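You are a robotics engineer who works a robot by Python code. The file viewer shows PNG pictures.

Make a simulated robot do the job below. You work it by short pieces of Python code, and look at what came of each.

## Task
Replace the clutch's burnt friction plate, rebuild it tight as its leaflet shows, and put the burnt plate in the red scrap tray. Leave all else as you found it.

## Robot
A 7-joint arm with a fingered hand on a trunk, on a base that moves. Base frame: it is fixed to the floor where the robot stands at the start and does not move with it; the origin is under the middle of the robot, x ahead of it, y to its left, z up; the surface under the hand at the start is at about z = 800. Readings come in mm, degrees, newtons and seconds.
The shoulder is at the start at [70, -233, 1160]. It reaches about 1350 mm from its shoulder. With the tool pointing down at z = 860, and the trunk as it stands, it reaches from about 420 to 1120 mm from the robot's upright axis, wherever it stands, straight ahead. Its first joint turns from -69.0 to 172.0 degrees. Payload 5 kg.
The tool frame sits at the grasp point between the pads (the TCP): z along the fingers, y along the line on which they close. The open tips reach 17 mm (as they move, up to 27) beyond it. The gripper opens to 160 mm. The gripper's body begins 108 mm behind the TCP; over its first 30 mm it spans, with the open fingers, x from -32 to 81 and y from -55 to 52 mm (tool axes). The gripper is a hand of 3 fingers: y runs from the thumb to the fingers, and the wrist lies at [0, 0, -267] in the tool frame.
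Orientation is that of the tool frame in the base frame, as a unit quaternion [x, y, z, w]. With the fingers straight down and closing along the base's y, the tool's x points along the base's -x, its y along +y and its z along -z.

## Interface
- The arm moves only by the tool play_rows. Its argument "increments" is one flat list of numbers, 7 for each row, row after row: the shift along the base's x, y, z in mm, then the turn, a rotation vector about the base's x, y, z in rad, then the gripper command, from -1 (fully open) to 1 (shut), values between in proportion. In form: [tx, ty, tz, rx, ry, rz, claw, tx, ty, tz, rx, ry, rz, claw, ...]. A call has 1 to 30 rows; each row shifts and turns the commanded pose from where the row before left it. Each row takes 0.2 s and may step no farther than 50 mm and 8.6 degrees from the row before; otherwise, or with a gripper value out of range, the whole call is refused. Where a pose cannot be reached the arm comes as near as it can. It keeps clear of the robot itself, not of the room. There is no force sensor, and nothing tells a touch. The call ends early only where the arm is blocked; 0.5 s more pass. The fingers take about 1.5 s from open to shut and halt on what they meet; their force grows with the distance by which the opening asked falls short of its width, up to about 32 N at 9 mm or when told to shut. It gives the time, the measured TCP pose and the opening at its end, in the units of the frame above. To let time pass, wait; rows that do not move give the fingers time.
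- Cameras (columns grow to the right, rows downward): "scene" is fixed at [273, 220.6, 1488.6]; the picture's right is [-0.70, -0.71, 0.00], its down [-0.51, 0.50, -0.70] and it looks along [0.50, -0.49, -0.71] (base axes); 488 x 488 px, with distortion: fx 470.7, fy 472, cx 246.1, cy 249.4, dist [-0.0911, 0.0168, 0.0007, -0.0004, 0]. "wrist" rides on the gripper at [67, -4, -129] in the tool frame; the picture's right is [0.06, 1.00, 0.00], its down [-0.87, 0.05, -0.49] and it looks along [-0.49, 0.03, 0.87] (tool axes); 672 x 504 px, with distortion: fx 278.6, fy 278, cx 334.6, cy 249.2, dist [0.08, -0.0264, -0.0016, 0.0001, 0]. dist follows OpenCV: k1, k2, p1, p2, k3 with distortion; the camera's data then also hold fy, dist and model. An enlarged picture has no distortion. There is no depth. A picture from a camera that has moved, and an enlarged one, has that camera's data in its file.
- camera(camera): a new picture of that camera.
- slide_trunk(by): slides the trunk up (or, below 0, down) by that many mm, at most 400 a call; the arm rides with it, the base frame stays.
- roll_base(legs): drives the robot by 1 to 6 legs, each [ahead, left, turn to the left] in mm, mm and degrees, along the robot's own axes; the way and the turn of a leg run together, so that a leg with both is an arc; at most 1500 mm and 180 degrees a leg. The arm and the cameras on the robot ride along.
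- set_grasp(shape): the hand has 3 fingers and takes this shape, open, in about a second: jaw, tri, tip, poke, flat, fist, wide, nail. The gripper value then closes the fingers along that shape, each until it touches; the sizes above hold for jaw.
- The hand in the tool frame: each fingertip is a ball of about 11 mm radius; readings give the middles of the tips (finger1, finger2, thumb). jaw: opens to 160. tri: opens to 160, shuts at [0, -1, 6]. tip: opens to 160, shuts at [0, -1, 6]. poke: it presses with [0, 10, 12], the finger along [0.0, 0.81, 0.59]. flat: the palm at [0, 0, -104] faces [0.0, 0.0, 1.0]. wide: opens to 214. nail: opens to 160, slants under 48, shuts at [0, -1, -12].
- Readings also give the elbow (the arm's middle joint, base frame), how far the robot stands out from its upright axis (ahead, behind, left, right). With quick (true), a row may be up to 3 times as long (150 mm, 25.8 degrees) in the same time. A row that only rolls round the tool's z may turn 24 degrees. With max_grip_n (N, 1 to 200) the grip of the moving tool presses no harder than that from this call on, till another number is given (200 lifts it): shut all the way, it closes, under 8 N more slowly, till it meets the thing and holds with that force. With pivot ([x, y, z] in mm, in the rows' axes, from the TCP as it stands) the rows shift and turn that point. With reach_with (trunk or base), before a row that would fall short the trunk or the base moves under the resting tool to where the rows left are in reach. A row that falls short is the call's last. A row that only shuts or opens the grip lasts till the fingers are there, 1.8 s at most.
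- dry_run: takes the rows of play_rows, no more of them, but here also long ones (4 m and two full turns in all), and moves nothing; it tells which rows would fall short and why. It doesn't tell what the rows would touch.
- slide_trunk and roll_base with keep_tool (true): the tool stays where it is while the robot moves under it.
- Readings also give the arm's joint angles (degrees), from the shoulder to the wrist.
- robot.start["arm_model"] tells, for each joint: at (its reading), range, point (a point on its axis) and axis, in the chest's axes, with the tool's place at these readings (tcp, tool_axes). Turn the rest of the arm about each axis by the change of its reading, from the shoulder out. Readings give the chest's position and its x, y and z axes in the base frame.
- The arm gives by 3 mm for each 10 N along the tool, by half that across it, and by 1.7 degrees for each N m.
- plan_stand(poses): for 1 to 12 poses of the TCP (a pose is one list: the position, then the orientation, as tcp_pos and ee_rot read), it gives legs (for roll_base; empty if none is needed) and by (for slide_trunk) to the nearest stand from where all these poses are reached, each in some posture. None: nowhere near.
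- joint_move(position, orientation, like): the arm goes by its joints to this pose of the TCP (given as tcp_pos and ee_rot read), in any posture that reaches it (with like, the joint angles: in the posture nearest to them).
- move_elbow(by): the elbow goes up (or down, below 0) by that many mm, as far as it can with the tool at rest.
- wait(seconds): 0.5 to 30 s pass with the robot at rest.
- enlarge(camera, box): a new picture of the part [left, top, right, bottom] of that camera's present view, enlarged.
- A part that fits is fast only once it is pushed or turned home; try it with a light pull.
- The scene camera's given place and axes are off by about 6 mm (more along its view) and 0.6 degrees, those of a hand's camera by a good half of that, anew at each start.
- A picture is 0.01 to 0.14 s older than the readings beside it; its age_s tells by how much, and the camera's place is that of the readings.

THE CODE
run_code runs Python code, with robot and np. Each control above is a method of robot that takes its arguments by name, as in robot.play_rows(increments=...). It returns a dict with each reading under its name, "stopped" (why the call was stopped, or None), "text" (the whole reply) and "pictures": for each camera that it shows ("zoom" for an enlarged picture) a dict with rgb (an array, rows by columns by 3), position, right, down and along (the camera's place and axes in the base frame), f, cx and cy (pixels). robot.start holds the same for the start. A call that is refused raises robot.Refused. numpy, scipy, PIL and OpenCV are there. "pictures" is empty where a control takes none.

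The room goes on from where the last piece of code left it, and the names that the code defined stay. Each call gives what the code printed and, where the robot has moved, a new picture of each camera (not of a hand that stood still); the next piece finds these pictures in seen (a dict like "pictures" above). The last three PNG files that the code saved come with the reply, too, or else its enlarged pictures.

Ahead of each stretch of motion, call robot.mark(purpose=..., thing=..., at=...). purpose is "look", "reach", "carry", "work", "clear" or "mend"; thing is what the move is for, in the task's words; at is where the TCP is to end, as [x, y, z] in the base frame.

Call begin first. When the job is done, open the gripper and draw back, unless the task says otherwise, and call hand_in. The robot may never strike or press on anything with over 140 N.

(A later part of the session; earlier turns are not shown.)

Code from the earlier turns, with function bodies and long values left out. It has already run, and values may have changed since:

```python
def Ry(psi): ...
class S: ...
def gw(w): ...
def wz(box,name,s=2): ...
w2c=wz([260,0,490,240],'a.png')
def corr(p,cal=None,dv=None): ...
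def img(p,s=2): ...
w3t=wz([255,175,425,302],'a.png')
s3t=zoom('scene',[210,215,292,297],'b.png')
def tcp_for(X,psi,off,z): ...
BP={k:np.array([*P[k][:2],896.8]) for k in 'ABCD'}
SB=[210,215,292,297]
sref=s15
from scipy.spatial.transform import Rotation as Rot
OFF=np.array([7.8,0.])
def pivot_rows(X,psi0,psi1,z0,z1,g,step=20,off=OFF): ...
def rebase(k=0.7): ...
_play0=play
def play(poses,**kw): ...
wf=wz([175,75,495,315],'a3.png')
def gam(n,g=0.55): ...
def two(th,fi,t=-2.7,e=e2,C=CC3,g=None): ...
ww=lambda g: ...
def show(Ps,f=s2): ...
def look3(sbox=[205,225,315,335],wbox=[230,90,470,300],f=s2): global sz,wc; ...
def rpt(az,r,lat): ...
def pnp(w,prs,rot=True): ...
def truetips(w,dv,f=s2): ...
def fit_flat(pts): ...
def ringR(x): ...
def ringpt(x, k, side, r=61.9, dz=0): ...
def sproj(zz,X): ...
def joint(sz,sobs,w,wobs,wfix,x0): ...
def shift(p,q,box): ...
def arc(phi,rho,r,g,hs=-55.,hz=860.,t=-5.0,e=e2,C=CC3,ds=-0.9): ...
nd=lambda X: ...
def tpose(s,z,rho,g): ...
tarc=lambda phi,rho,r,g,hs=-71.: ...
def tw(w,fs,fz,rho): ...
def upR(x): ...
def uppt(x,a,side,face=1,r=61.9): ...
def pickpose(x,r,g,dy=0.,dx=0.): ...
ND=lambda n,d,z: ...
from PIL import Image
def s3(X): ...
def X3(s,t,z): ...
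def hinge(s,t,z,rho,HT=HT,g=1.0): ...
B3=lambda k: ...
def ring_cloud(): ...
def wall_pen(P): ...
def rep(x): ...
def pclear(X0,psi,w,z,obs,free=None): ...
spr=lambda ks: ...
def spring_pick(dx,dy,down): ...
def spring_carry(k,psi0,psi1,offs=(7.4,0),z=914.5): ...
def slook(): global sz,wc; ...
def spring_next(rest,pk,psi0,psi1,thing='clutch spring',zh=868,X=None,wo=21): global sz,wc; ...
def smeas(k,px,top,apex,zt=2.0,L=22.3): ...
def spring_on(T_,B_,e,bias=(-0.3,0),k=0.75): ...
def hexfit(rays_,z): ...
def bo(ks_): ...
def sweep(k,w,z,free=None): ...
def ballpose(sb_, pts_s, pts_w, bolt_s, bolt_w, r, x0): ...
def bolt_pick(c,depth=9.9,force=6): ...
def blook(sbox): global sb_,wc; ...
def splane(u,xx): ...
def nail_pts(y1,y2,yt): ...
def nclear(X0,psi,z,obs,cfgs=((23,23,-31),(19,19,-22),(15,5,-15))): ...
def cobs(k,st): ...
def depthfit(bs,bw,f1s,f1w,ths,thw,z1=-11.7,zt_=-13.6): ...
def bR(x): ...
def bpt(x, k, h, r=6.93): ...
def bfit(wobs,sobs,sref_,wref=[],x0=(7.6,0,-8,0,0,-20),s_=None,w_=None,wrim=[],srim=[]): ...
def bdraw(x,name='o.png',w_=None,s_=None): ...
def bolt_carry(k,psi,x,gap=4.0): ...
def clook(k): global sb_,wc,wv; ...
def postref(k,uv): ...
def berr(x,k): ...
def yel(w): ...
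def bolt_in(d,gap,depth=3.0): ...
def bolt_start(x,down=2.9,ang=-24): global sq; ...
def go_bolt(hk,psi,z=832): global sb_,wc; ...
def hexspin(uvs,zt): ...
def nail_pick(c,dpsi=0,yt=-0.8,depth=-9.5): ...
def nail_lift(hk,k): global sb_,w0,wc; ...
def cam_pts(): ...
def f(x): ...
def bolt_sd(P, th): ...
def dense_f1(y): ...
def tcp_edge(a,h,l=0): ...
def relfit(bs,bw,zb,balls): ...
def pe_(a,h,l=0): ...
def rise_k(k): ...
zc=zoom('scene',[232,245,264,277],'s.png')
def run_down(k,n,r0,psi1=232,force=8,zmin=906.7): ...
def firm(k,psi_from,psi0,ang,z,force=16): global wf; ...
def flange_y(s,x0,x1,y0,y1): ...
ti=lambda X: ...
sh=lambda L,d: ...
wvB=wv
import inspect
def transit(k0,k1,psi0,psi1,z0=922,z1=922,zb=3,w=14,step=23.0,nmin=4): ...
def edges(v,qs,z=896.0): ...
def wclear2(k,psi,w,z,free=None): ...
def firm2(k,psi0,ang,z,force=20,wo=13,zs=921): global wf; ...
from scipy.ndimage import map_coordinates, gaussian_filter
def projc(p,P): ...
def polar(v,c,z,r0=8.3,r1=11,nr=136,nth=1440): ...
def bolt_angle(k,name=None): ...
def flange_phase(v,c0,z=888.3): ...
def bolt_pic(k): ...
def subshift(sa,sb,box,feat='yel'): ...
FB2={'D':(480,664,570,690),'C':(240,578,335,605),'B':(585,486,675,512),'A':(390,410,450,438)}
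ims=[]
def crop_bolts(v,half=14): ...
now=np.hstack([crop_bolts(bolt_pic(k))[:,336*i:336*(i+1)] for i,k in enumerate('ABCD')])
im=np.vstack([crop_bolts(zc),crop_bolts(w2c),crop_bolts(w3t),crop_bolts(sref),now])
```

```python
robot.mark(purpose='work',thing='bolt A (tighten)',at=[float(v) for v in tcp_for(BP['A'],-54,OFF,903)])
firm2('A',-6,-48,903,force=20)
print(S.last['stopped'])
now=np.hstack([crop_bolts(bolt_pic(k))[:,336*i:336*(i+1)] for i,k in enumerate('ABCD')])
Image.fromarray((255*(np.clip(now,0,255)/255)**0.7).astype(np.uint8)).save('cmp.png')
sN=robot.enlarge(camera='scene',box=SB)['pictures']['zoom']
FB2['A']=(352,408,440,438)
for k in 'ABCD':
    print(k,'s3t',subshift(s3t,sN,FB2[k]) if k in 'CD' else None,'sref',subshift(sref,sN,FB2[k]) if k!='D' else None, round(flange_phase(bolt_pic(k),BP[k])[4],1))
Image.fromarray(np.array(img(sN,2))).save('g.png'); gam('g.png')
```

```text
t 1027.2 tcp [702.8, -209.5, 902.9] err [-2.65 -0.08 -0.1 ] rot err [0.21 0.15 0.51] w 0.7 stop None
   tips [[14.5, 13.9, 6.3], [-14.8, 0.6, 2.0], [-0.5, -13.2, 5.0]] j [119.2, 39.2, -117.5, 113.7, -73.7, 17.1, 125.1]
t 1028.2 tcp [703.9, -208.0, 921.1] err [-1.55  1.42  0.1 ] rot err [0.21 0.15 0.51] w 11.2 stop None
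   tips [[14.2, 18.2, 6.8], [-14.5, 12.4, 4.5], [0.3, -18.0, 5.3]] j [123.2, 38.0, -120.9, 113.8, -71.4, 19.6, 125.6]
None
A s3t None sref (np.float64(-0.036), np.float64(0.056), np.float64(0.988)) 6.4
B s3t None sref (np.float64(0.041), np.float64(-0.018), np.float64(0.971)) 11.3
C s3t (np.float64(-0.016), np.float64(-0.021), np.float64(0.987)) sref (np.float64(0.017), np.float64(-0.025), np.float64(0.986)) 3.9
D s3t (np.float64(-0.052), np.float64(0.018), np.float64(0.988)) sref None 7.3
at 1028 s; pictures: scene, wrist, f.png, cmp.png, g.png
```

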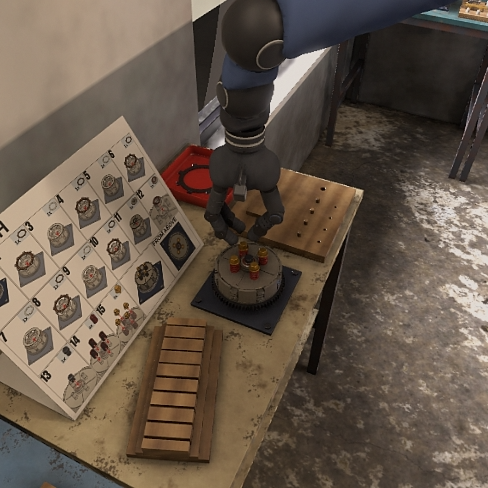

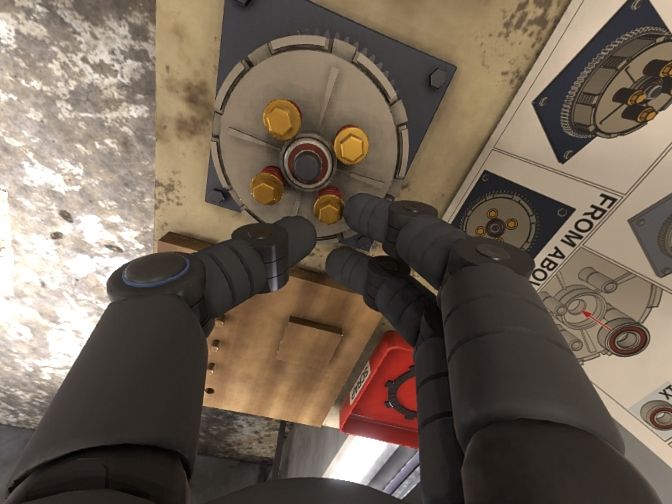

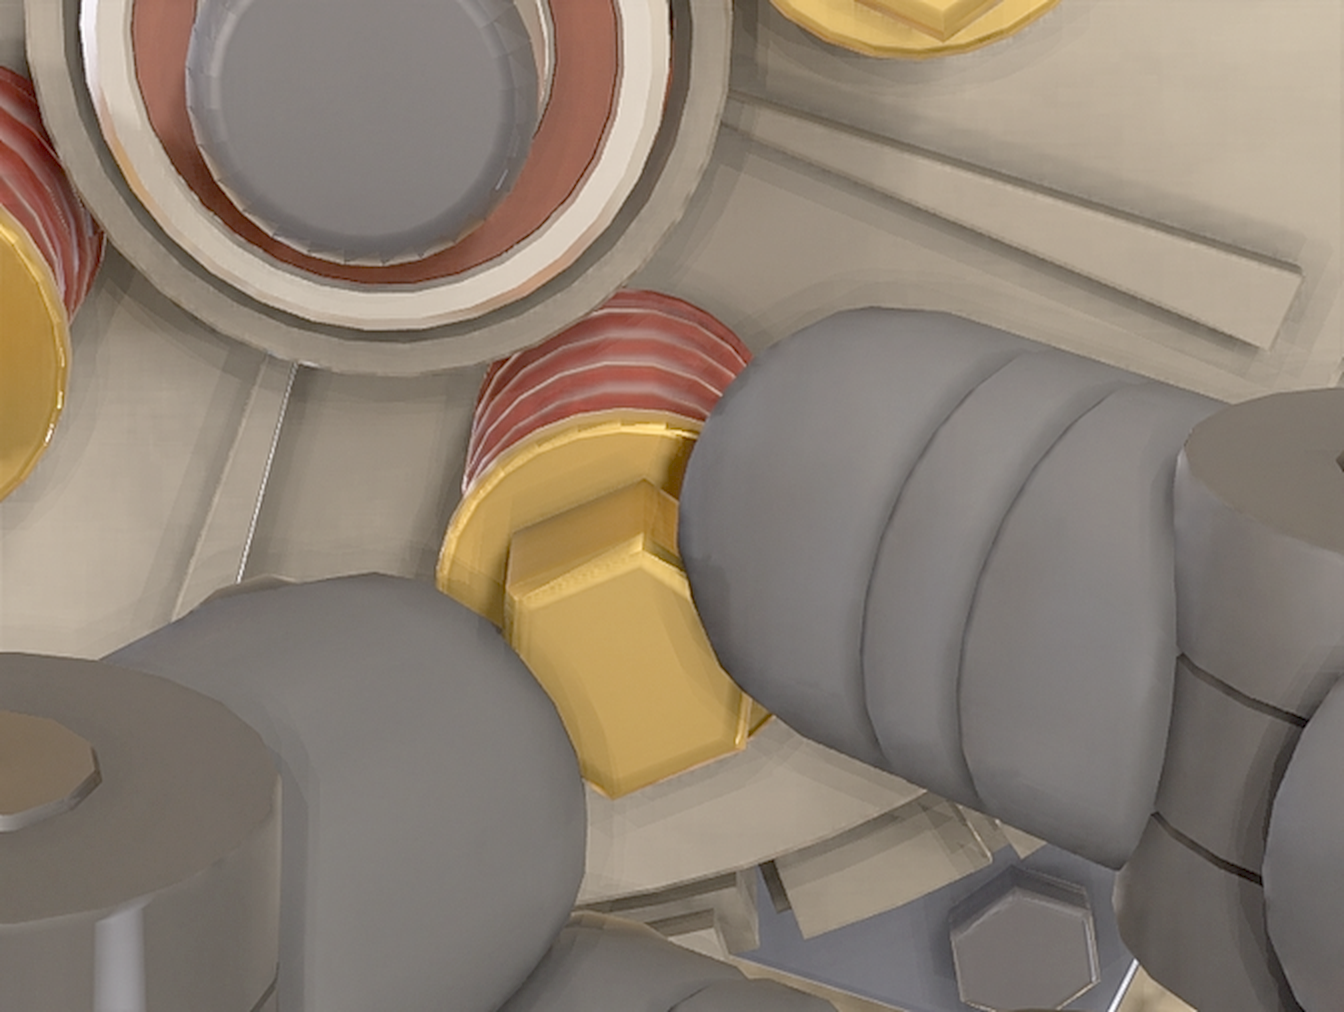

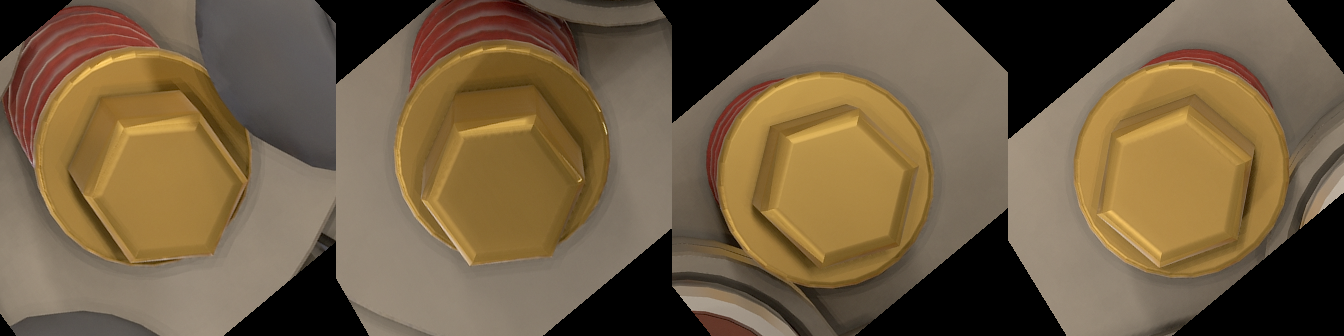

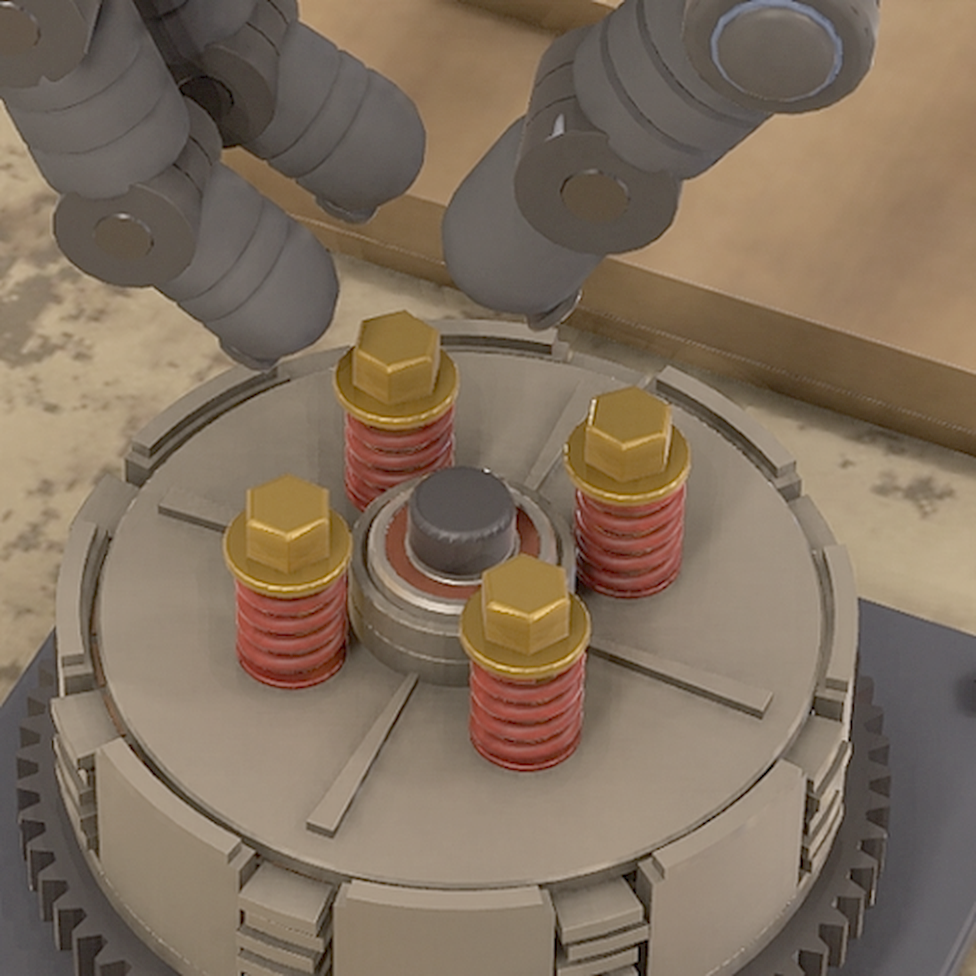

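```python
OFF2=(6.8,0)
def firm3(k,psi0,ang,z,force=26,wo=13,wr=11.5,zs=921):
    rebase(); X=BP[k]; Ra=Ry(psi0); g=gw(wo); z0=S.p[2]
    rows=[(tcp_for(X,psi0,OFF2,z0+(z-z0)*f),Ra,g) for f in (0.25,0.7,0.95,1)]+[(tcp_for(X,psi0,OFF2,z),Ra,1.0)]
    rows+=pivot_rows(X,psi0,psi0+ang,z,z,1.0,step=10,off=OFF2); R1=Ry(psi0+ang); pe1=tcp_for(X,psi0+ang,OFF2,z)
    play(rows,quick=True,max_grip_n=force)
    global wf; wf=wz([275,165,395,255],'f.png'); gam('f.png')
    play([(pe1+[0,0,dz],R1,gw(w_)) for dz,w_ in ((2,wr),(10,wr),(zs-z,wo))],quick=True)
def report():
    global sN
    pics={k:bolt_pic(k) for k in 'ABCD'}
    now=np.hstack([crop_bolts(pics[k])[:,336*i:336*(i+1)] for i,k in enumerate('ABCD')])
    Image.fromarray((255*(np.clip(now,0,255)/255)**0.7).astype(np.uint8)).save('cmp.png')
    for k in 'ABCD':
        r=flange_phase(pics[k],BP[k]); print(k,'phase',round(r[4],1),'amp',float(r[3][28]),r[2])
    return pics
robot.mark(purpose='reach',thing='bolt C',at=[float(v) for v in tcp_for(BP['C'],46.4,OFF,921)])
play(transit('A','C',-54,46.4,921,921,zb=2,w=13),quick=True)
robot.mark(purpose='work',thing='bolt C (tighten)',at=[float(v) for v in tcp_for(BP['C'],5,OFF2,902.8)])
firm3('C',46.4,-41,902.8,force=26)
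print(S.last['stopped']); pics=report()
```

```text
Traceback (most recent call last):
  File "code392", line 18, in <module>
    play(transit('A','C',-54,46.4,921,921,zb=2,w=13),quick=True)
    ~~~~^^^^^^^^^^^^^^^^^^^^^^^^^^^^^^^^^^^^^^^^^^^^^^^^^^^^^^^^
  File "code132", line 7, in play
    r=_play0(poses[i:i+30],**kw)
  File "code29", line 15, in play
    report(r)
    ~~~~~~^^^
TypeError: report() takes 0 positional arguments but 1 was given
at 1030 s; pictures: scene, wrist
```

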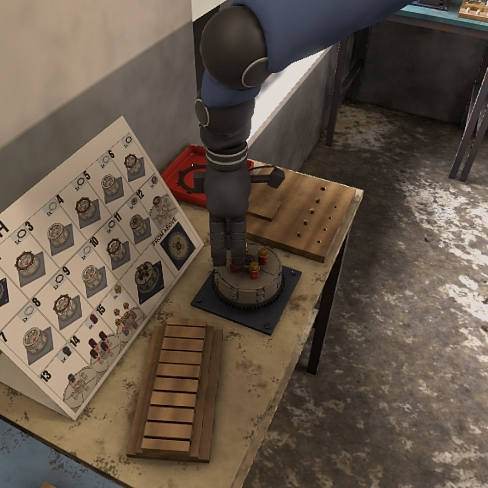

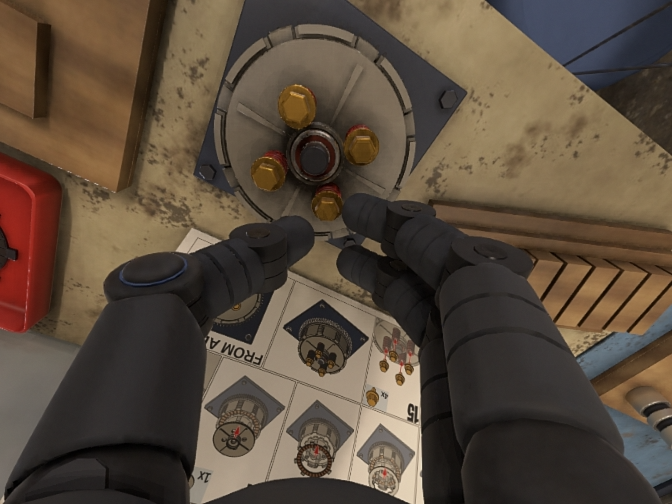

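```python
import linecache
bolt_report=report
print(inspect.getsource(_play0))
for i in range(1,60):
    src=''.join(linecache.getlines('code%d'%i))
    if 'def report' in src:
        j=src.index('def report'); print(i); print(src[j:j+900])
print(S.p,S.R.as_quat(),S.g, tcp_for(BP['C'],46.4,OFF,921))
```

```text
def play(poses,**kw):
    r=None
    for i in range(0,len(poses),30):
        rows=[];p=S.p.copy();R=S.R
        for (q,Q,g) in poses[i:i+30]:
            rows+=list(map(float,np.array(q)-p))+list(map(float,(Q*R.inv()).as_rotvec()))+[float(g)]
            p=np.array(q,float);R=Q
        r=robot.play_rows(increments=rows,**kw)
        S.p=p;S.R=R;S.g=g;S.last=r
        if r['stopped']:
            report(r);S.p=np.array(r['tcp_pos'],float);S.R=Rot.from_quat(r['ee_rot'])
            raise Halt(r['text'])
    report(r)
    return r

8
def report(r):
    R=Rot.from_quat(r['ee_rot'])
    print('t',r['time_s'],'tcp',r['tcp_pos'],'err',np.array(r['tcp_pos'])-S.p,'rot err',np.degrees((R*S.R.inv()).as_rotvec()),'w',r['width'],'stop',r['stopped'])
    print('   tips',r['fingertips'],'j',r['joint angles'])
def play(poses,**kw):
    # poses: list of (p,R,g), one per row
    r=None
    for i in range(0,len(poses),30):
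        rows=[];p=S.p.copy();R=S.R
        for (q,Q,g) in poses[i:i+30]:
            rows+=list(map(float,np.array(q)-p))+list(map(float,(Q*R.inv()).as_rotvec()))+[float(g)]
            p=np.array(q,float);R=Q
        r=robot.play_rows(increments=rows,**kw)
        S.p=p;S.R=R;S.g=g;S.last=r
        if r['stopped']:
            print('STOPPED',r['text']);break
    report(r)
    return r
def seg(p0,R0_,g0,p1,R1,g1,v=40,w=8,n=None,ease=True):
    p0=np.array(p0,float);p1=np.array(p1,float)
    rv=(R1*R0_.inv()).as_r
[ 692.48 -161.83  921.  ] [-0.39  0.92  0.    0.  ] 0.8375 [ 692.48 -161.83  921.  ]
at 1030 s; pictures: none, as the robot has not moved
```

```python
def report(r):
    R=Rot.from_quat(r['ee_rot'])
    print('t',r['time_s'],'tcp',r['tcp_pos'],'err',np.array(r['tcp_pos'])-S.p,'rot err',np.degrees((R*S.R.inv()).as_rotvec()),'w',r['width'],'stop',r['stopped'])
    print('   tips',r['fingertips'],'j',r['joint angles'])
robot.mark(purpose='work',thing='bolt C (tighten)',at=[float(v) for v in tcp_for(BP['C'],5,OFF2,902.8)])
firm3('C',46.4,-41,902.8,force=26)
print(S.last['stopped']); pics=bolt_report()
```

```text
t 1032.7 tcp [696.4, -167.3, 906.3] err [ 2.53 -0.46  3.5 ] rot err [-0.1  -0.35  0.79] w 0.0 stop None
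   tips [[14.9, 10.7, 6.8], [-14.9, 3.1, 3.0], [0.0, -8.1, 3.3]] j [124.2, 33.4, -123.7, 115.3, -66.2, 19.1, 71.7]
t 1033.7 tcp [692.8, -165.3, 921.5] err [-1.07  1.54  0.5 ] rot err [ 0.01 -0.11  0.79] w 13.4 stop None
   tips [[15.4, 17.3, 6.8], [-14.4, 16.8, 5.5], [-0.2, -19.1, 5.3]] j [125.1, 33.6, -122.9, 115.4, -67.1, 20.5, 71.5]
None
A phase 6.2 amp 0.024 0.41
B phase 11.0 amp 0.0242 0.79
C phase 2.8 amp 0.0129 0.65
D phase 7.2 amp 0.0334 0.97
at 1034 s; pictures: scene, wrist, f.png, cmp.png
```

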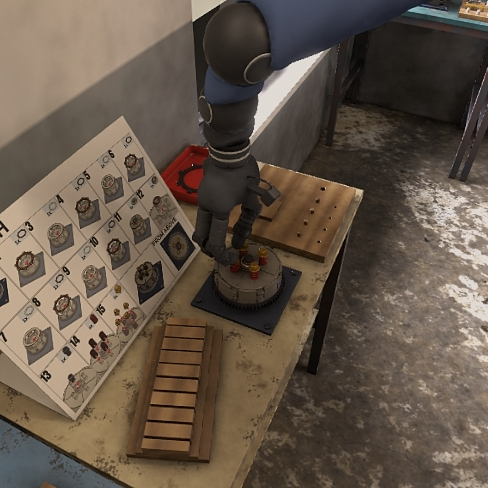

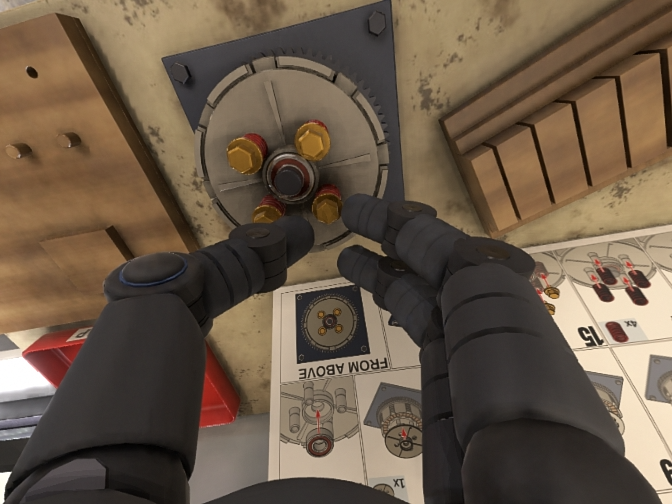

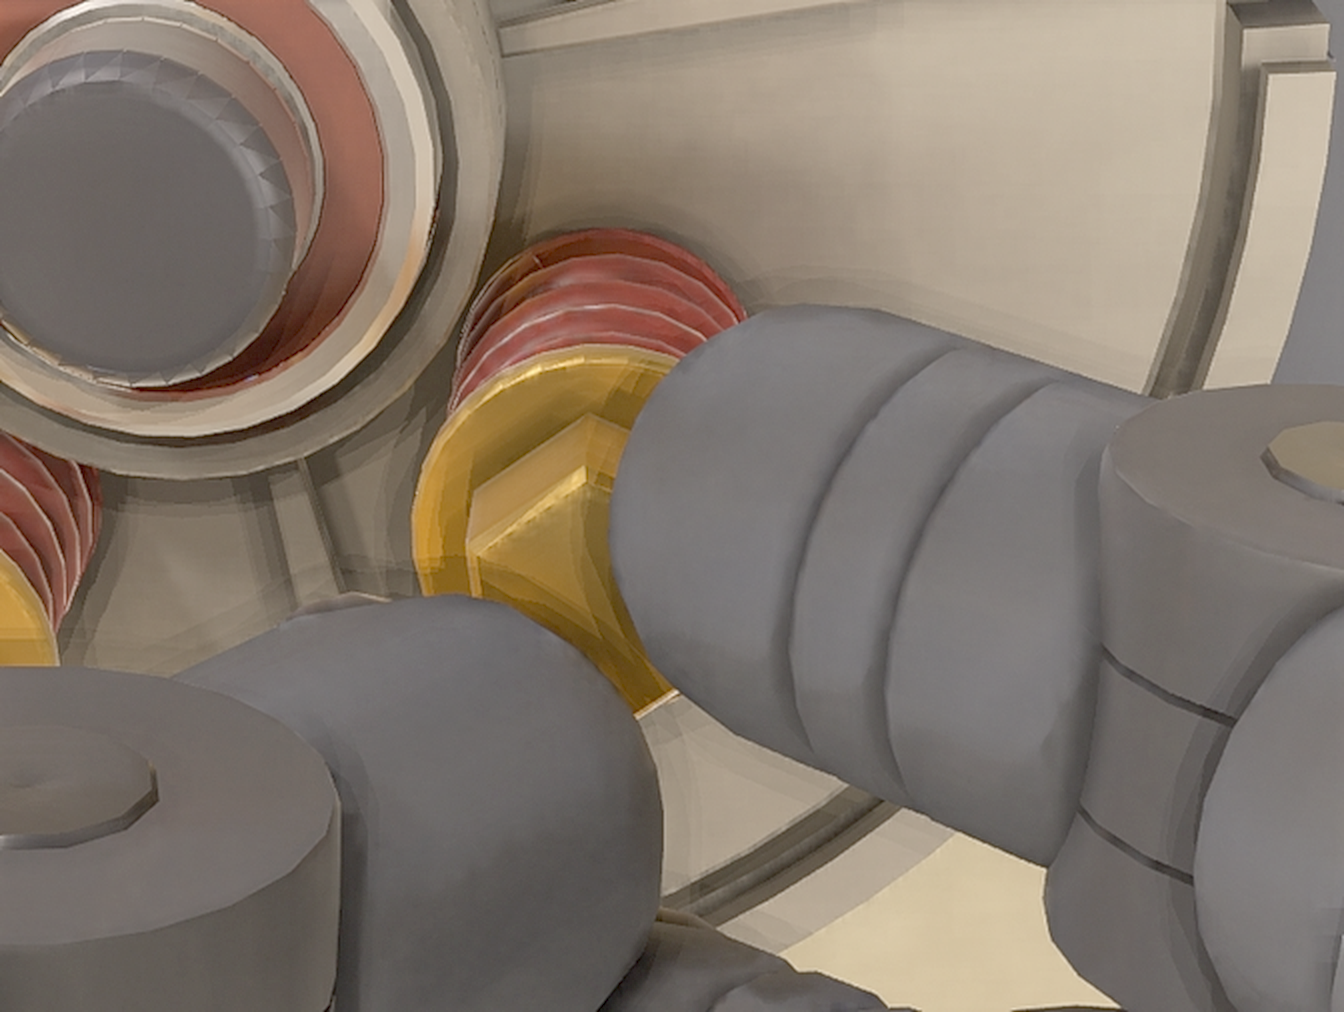

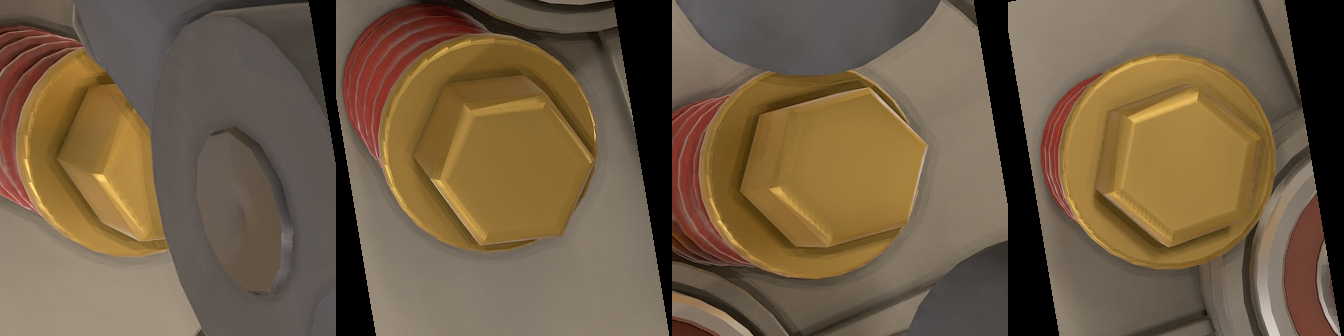

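```python
print('rise B',[rise_k('B') for _ in range(2)],'rise D',rise_k('D'))
print('wvB',wvB['f'],np.round(wvB['position']))
for z in (893.3,):
    r=flange_phase(wvB,BP['B'],z=z); print(r)
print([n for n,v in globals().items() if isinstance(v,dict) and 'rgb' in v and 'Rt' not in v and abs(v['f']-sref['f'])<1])
ss=[robot.enlarge(camera='scene',box=SB)['pictures']['zoom'] for _ in range(4)]
sA=dict(ss[0]); sA['rgb']=np.mean([s['rgb'].astype(float) for s in ss],0)
for box in [(585,486,675,512),(575,480,660,515),(600,492,660,510),(566,440,592,500),(668,440,694,500),(590,380,670,400)]:
    print(box,subshift(sref,sA,box),subshift(sref,sA,box,'g'))
a=np.array(img(sref,2))[370:530,550:710]; b=np.array(img(ss[0],2))[370:530,550:710]
Image.fromarray(np.hstack([a,b])).resize((1600,800),Image.LANCZOS).save('h.png'); gam('h.png')
```

```text
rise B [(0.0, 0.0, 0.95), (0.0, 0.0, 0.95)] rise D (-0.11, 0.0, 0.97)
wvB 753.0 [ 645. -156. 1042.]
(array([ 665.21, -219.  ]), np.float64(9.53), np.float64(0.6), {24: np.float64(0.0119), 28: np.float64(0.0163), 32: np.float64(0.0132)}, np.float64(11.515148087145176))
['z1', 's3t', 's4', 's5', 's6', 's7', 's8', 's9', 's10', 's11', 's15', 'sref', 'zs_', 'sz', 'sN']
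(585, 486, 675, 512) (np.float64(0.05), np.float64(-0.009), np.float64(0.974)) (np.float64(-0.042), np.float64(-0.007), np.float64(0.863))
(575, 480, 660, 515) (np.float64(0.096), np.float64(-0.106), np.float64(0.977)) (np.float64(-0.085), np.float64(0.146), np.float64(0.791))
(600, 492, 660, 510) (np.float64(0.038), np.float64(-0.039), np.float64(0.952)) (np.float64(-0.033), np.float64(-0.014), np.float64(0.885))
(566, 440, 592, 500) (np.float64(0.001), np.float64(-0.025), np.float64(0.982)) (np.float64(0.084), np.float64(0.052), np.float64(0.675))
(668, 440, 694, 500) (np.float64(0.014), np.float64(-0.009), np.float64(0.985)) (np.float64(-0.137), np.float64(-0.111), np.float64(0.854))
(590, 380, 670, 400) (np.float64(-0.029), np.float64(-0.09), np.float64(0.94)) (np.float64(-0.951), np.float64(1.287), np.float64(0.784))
at 1034 s; pictures: h.png
```

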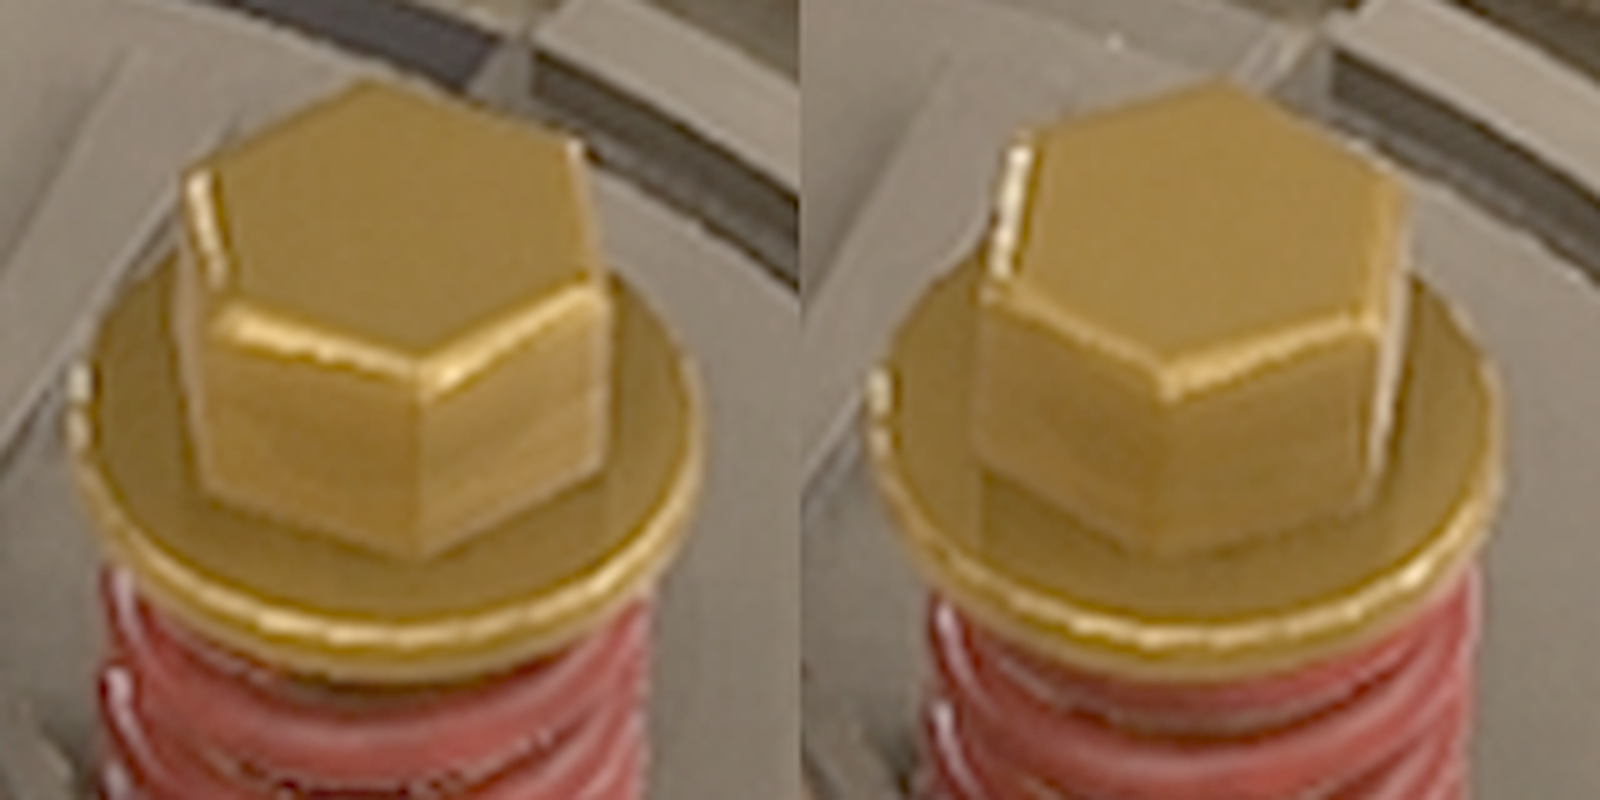

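```python
robot.mark(purpose='reach',thing='bolt D',at=[float(v) for v in tcp_for(BP['D'],168,OFF,921)])
play(transit('C','D',5.4,168,921,921,zb=2,w=13),quick=True)
robot.mark(purpose='work',thing='bolt D (tighten)',at=[float(v) for v in tcp_for(BP['D'],130,OFF2,902.8)])
firm3('D',168,-38,902.8,force=22)
print(S.last['stopped']); pics=bolt_report()
```

```text
t 1036.0 tcp [643.6, -178.9, 922.0] err [-0.36  0.71  1.  ] rot err [ 0.11 -0.01  0.64] w 13.5 stop None
   tips [[15.4, 17.3, 6.8], [-14.4, 16.8, 5.5], [-0.6, -17.6, 5.2]] j [131.7, 33.9, -130.1, 122.7, -60.3, 20.8, -86.3]
t 1038.7 tcp [647.0, -175.3, 902.7] err [-0.22  0.72 -0.1 ] rot err [ 0.37 -0.3   0.82] w 3.1 stop None
   tips [[14.8, 13.1, 5.3], [-14.9, 0.1, 1.8], [0.5, -11.9, 3.6]] j [126.1, 36.0, -124.5, 122.4, -64.9, 17.7, -49.0]
t 1039.8 tcp [646.0, -176.6, 921.5] err [-1.22 -0.58  0.5 ] rot err [ 0.31 -0.15  0.71] w 12.1 stop None
   tips [[15.3, 16.4, 6.4], [-15.3, 13.3, 4.7], [0.2, -17.2, 3.8]] j [127.4, 36.3, -123.8, 122.3, -65.9, 19.4, -49.2]
None
A phase 5.7 amp 0.0319 0.99
B phase 11.0 amp 0.0315 0.92
C phase 2.8 amp 0.0217 0.77
D phase 4.0 amp 0.0267 0.7
at 1040 s; pictures: scene, wrist, f.png, cmp.png
```

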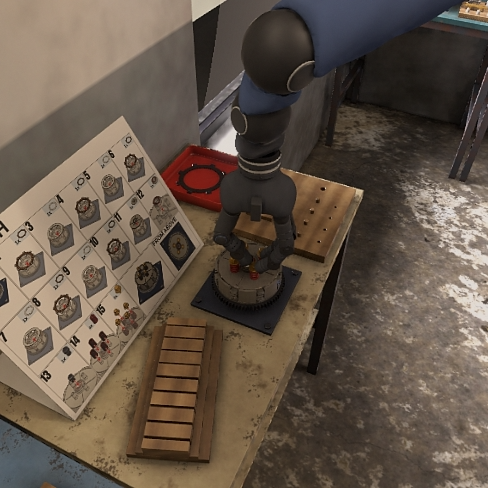

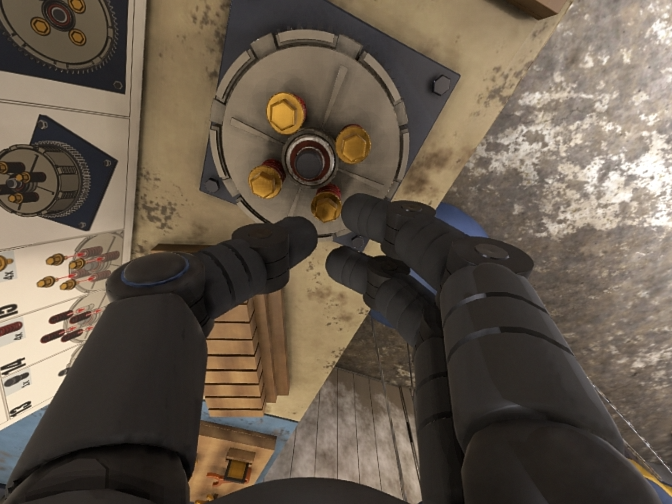

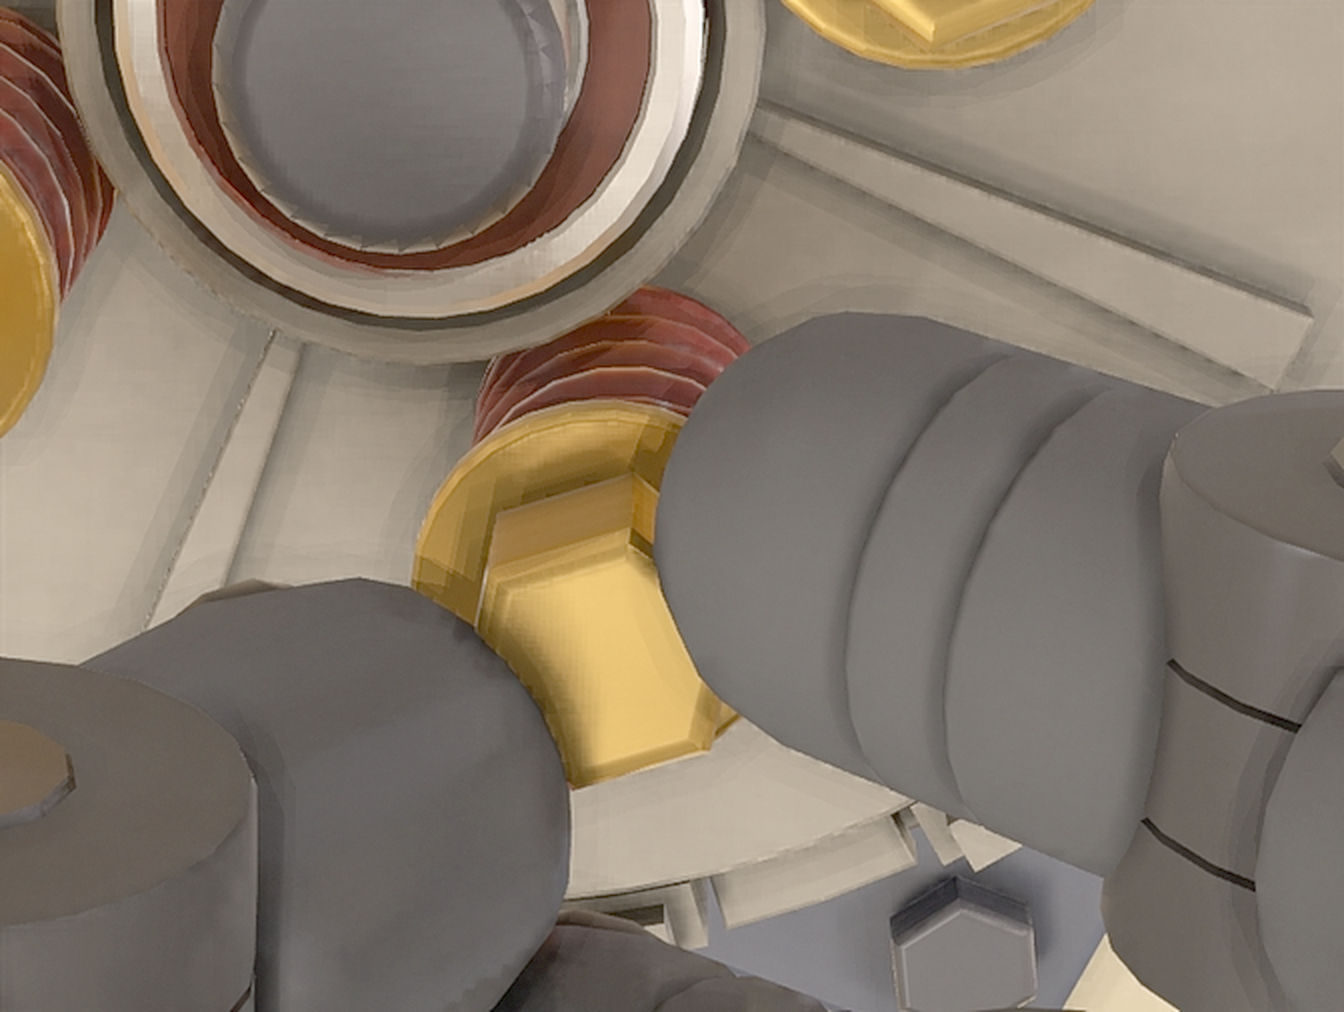

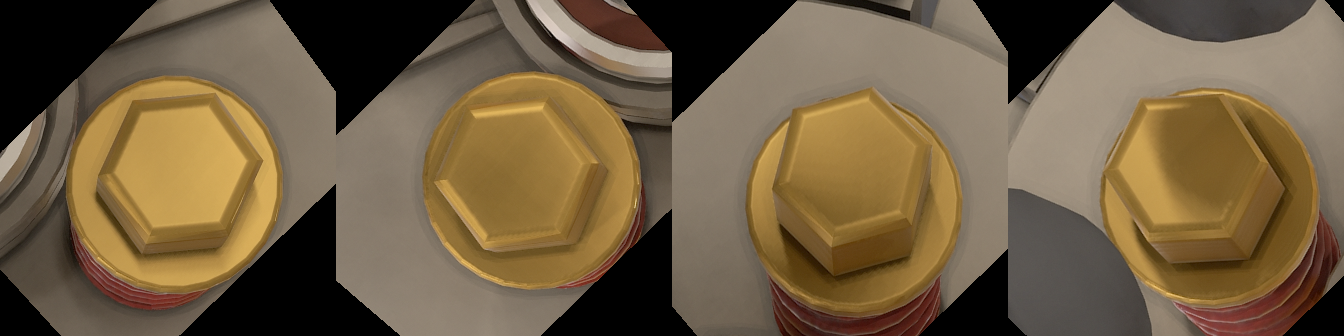

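```python
robot.mark(purpose='reach',thing='bolt B',at=[float(v) for v in tcp_for(BP['B'],216,OFF,921)])
play(transit('D','B',130,216,921,921,zb=2,w=13),quick=True)
robot.mark(purpose='work',thing='bolt B (tighten)',at=[float(v) for v in tcp_for(BP['B'],188,OFF2,902.8)])
firm3('B',216,-28,902.8,force=22)
print(S.last['stopped']); pics=bolt_report()
```

```text
t 1041.5 tcp [657.2, -222.0, 919.8] err [-1.62 -0.9  -1.2 ] rot err [ 0.25 -0.04  0.47] w 12.4 stop None
   tips [[15.3, 16.4, 6.4], [-15.2, 16.9, 7.0], [0.0, -18.1, 5.1]] j [129.7, 38.9, -128.4, 121.0, -65.1, 19.9, -140.2]
t 1044.2 tcp [656.6, -215.8, 905.4] err [-1.8   1.66  2.6 ] rot err [0.22 0.13 0.83] w 1.5 stop None
   tips [[15.2, 13.4, 6.2], [-14.6, 3.1, 3.1], [0.0, -8.3, 3.1]] j [124.9, 40.4, -123.0, 120.9, -69.0, 17.6, -112.4]
t 1045.3 tcp [656.5, -216.7, 920.8] err [-1.9   0.76 -0.2 ] rot err [-0.02  0.23  0.49] w 12.2 stop None
   tips [[15.0, 17.8, 6.0], [-14.9, 14.1, 4.9], [0.1, -16.9, 3.7]] j [126.0, 40.4, -122.4, 120.6, -70.1, 19.1, -112.5]
None
A phase 5.9 amp 0.0242 0.77
B phase 1.7 amp 0.013 0.59
C phase 2.5 amp 0.022 0.85
D phase 4.0 amp 0.0194 0.62
at 1045 s; pictures: scene, wrist, f.png, cmp.png
```

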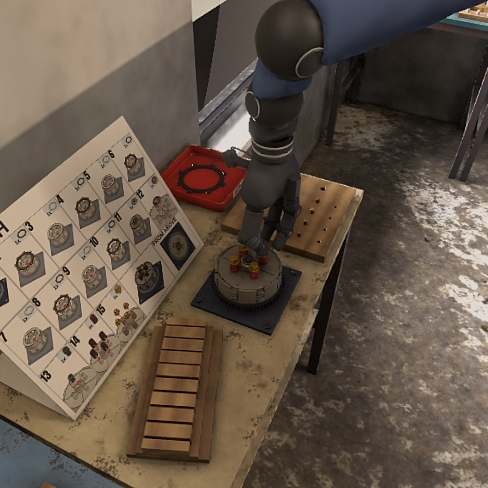

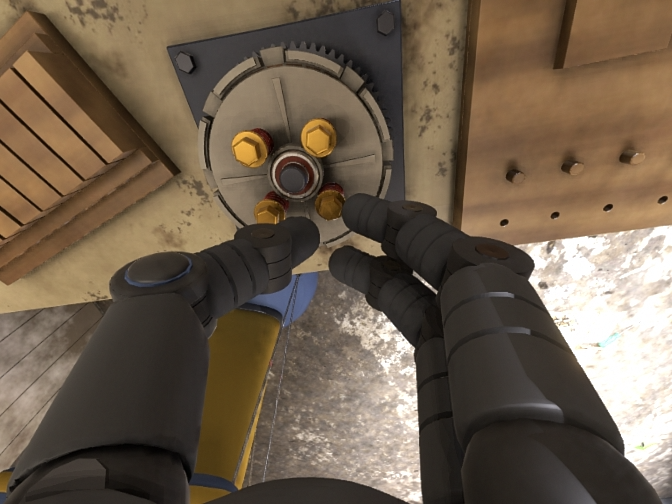

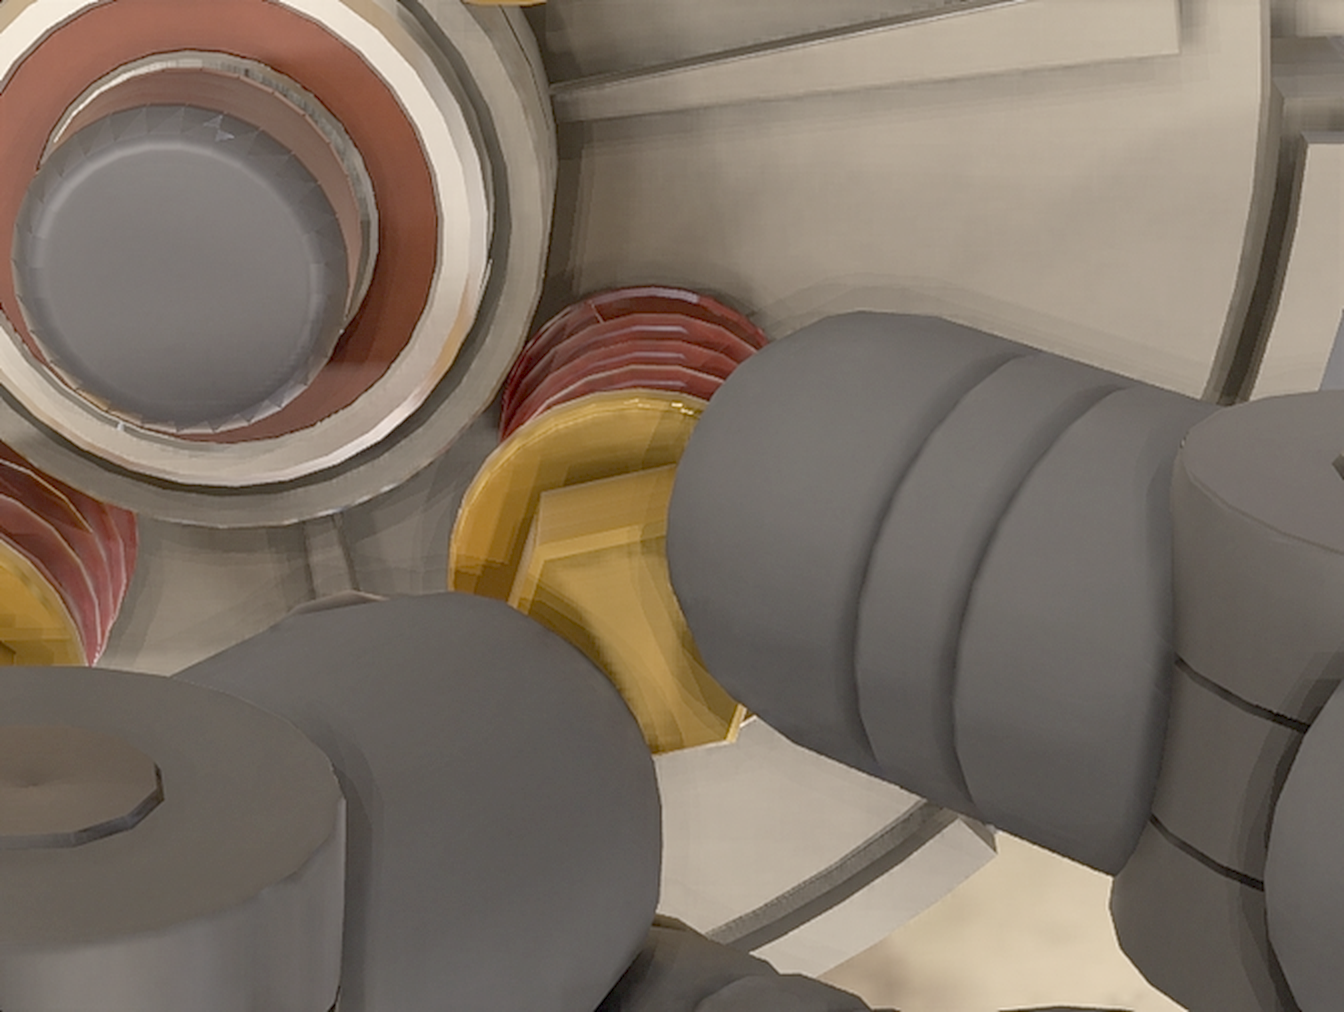

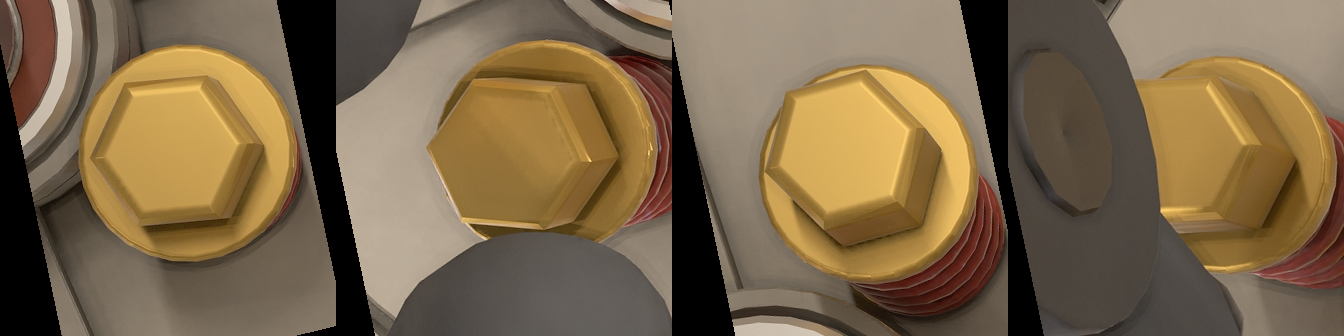

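```python
def tpose(X,psi,z,tilt):
    Rb=Ry(psi); p=tcp_for(X,psi,OFF2,z); m=np.array([OFF2[0],0,5.])
    Rt=Rb*Rot.from_rotvec(np.radians(tilt)*np.array([-0.857,0.514,0]))
    return p+Rb.apply(m)-Rt.apply(m),Rt
p_,R_=tpose(BP['C'],46,902.8,3.5); print('thumb',p_+R_.apply([0,-12,3.6]),'f1',p_+R_.apply([15,13,5.6]))
def firm4(k,psi0,ang,z=902.6,dz=-1.2,force=20,tilt=3.5,wo=13,wr=11.5,zs=921):
    rebase(); X=BP[k]; g=gw(wo); z0=S.p[2]
    rows=[(*tpose(X,psi0,z0+(z-z0)*f,tilt),g) for f in (0.25,0.7,0.95,1)]+[(*tpose(X,psi0,z,tilt),1.0)]
    rows+=[(*tpose(X,psi0+ang*t,z+dz*min(1,3*t),tilt),1.0) for t in (0.15,0.45,0.8,1)]
    play(rows,quick=True,max_grip_n=force)
    global wf; wf=wz([275,165,395,255],'f.png'); gam('f.png')
    play([(*tpose(X,psi0+ang,z+h,tilt),gw(w_)) for h,w_ in ((1.5,wr),(10,wr),(zs-z,wo))],quick=True)
robot.mark(purpose='reach',thing='bolt C',at=[float(v) for v in tpose(BP['C'],46,921,3.5)[0]])
rows=transit('B','C',188,46,921,921,zb=2,w=13); n=len(rows)
rows=[(p,R*Rot.from_rotvec(np.radians(3.5*(i+1)/n)*np.array([-0.857,0.514,0])),g) for i,(p,R,g) in enumerate(rows)]
play(rows,quick=True)
robot.mark(purpose='work',thing='bolt C (tighten)',at=[float(v) for v in tpose(BP['C'],15,901.4,3.5)[0]])
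firm4('C',46,-31)
print(S.last['stopped']); pics=bolt_report()
```

```text
thumb [ 700.51 -170.94  898.36] f1 [ 672.04 -164.35  898.14]
t 1047.4 tcp [690.7, -162.1, 923.5] err [-1.82 -0.23  2.5 ] rot err [0.26 0.02 0.4 ] w 13.4 stop None
   tips [[15.0, 17.8, 6.0], [-15.8, 17.4, 6.0], [0.2, -17.9, 4.7]] j [122.5, 34.0, -119.9, 113.0, -70.1, 23.7, 29.2]
t 1049.9 tcp [692.2, -165.6, 901.2] err [-1.68  0.33  0.02] rot err [0.23 0.14 0.4 ] w 4.6 stop None
   tips [[15.1, 11.1, 6.3], [-14.7, 5.3, 4.4], [-0.3, -15.1, 4.1]] j [119.0, 36.5, -117.4, 113.8, -70.6, 20.3, 59.6]
t 1051.0 tcp [692.6, -167.2, 921.8] err [-1.28 -1.27  1.02] rot err [0.24 0.13 0.64] w 12.9 stop None
   tips [[14.4, 17.3, 6.5], [-14.8, 14.9, 6.0], [0.1, -18.2, 3.8]] j [121.1, 36.4, -117.5, 113.6, -70.9, 22.2, 59.4]
None
A phase 6.8 amp 0.016 0.6
B phase 12.4 amp 0.028 0.9
C phase 3.3 amp 0.0171 0.71
D phase 3.4 amp 0.0274 1.0
at 1051 s; pictures: scene, wrist, f.png, cmp.png
```

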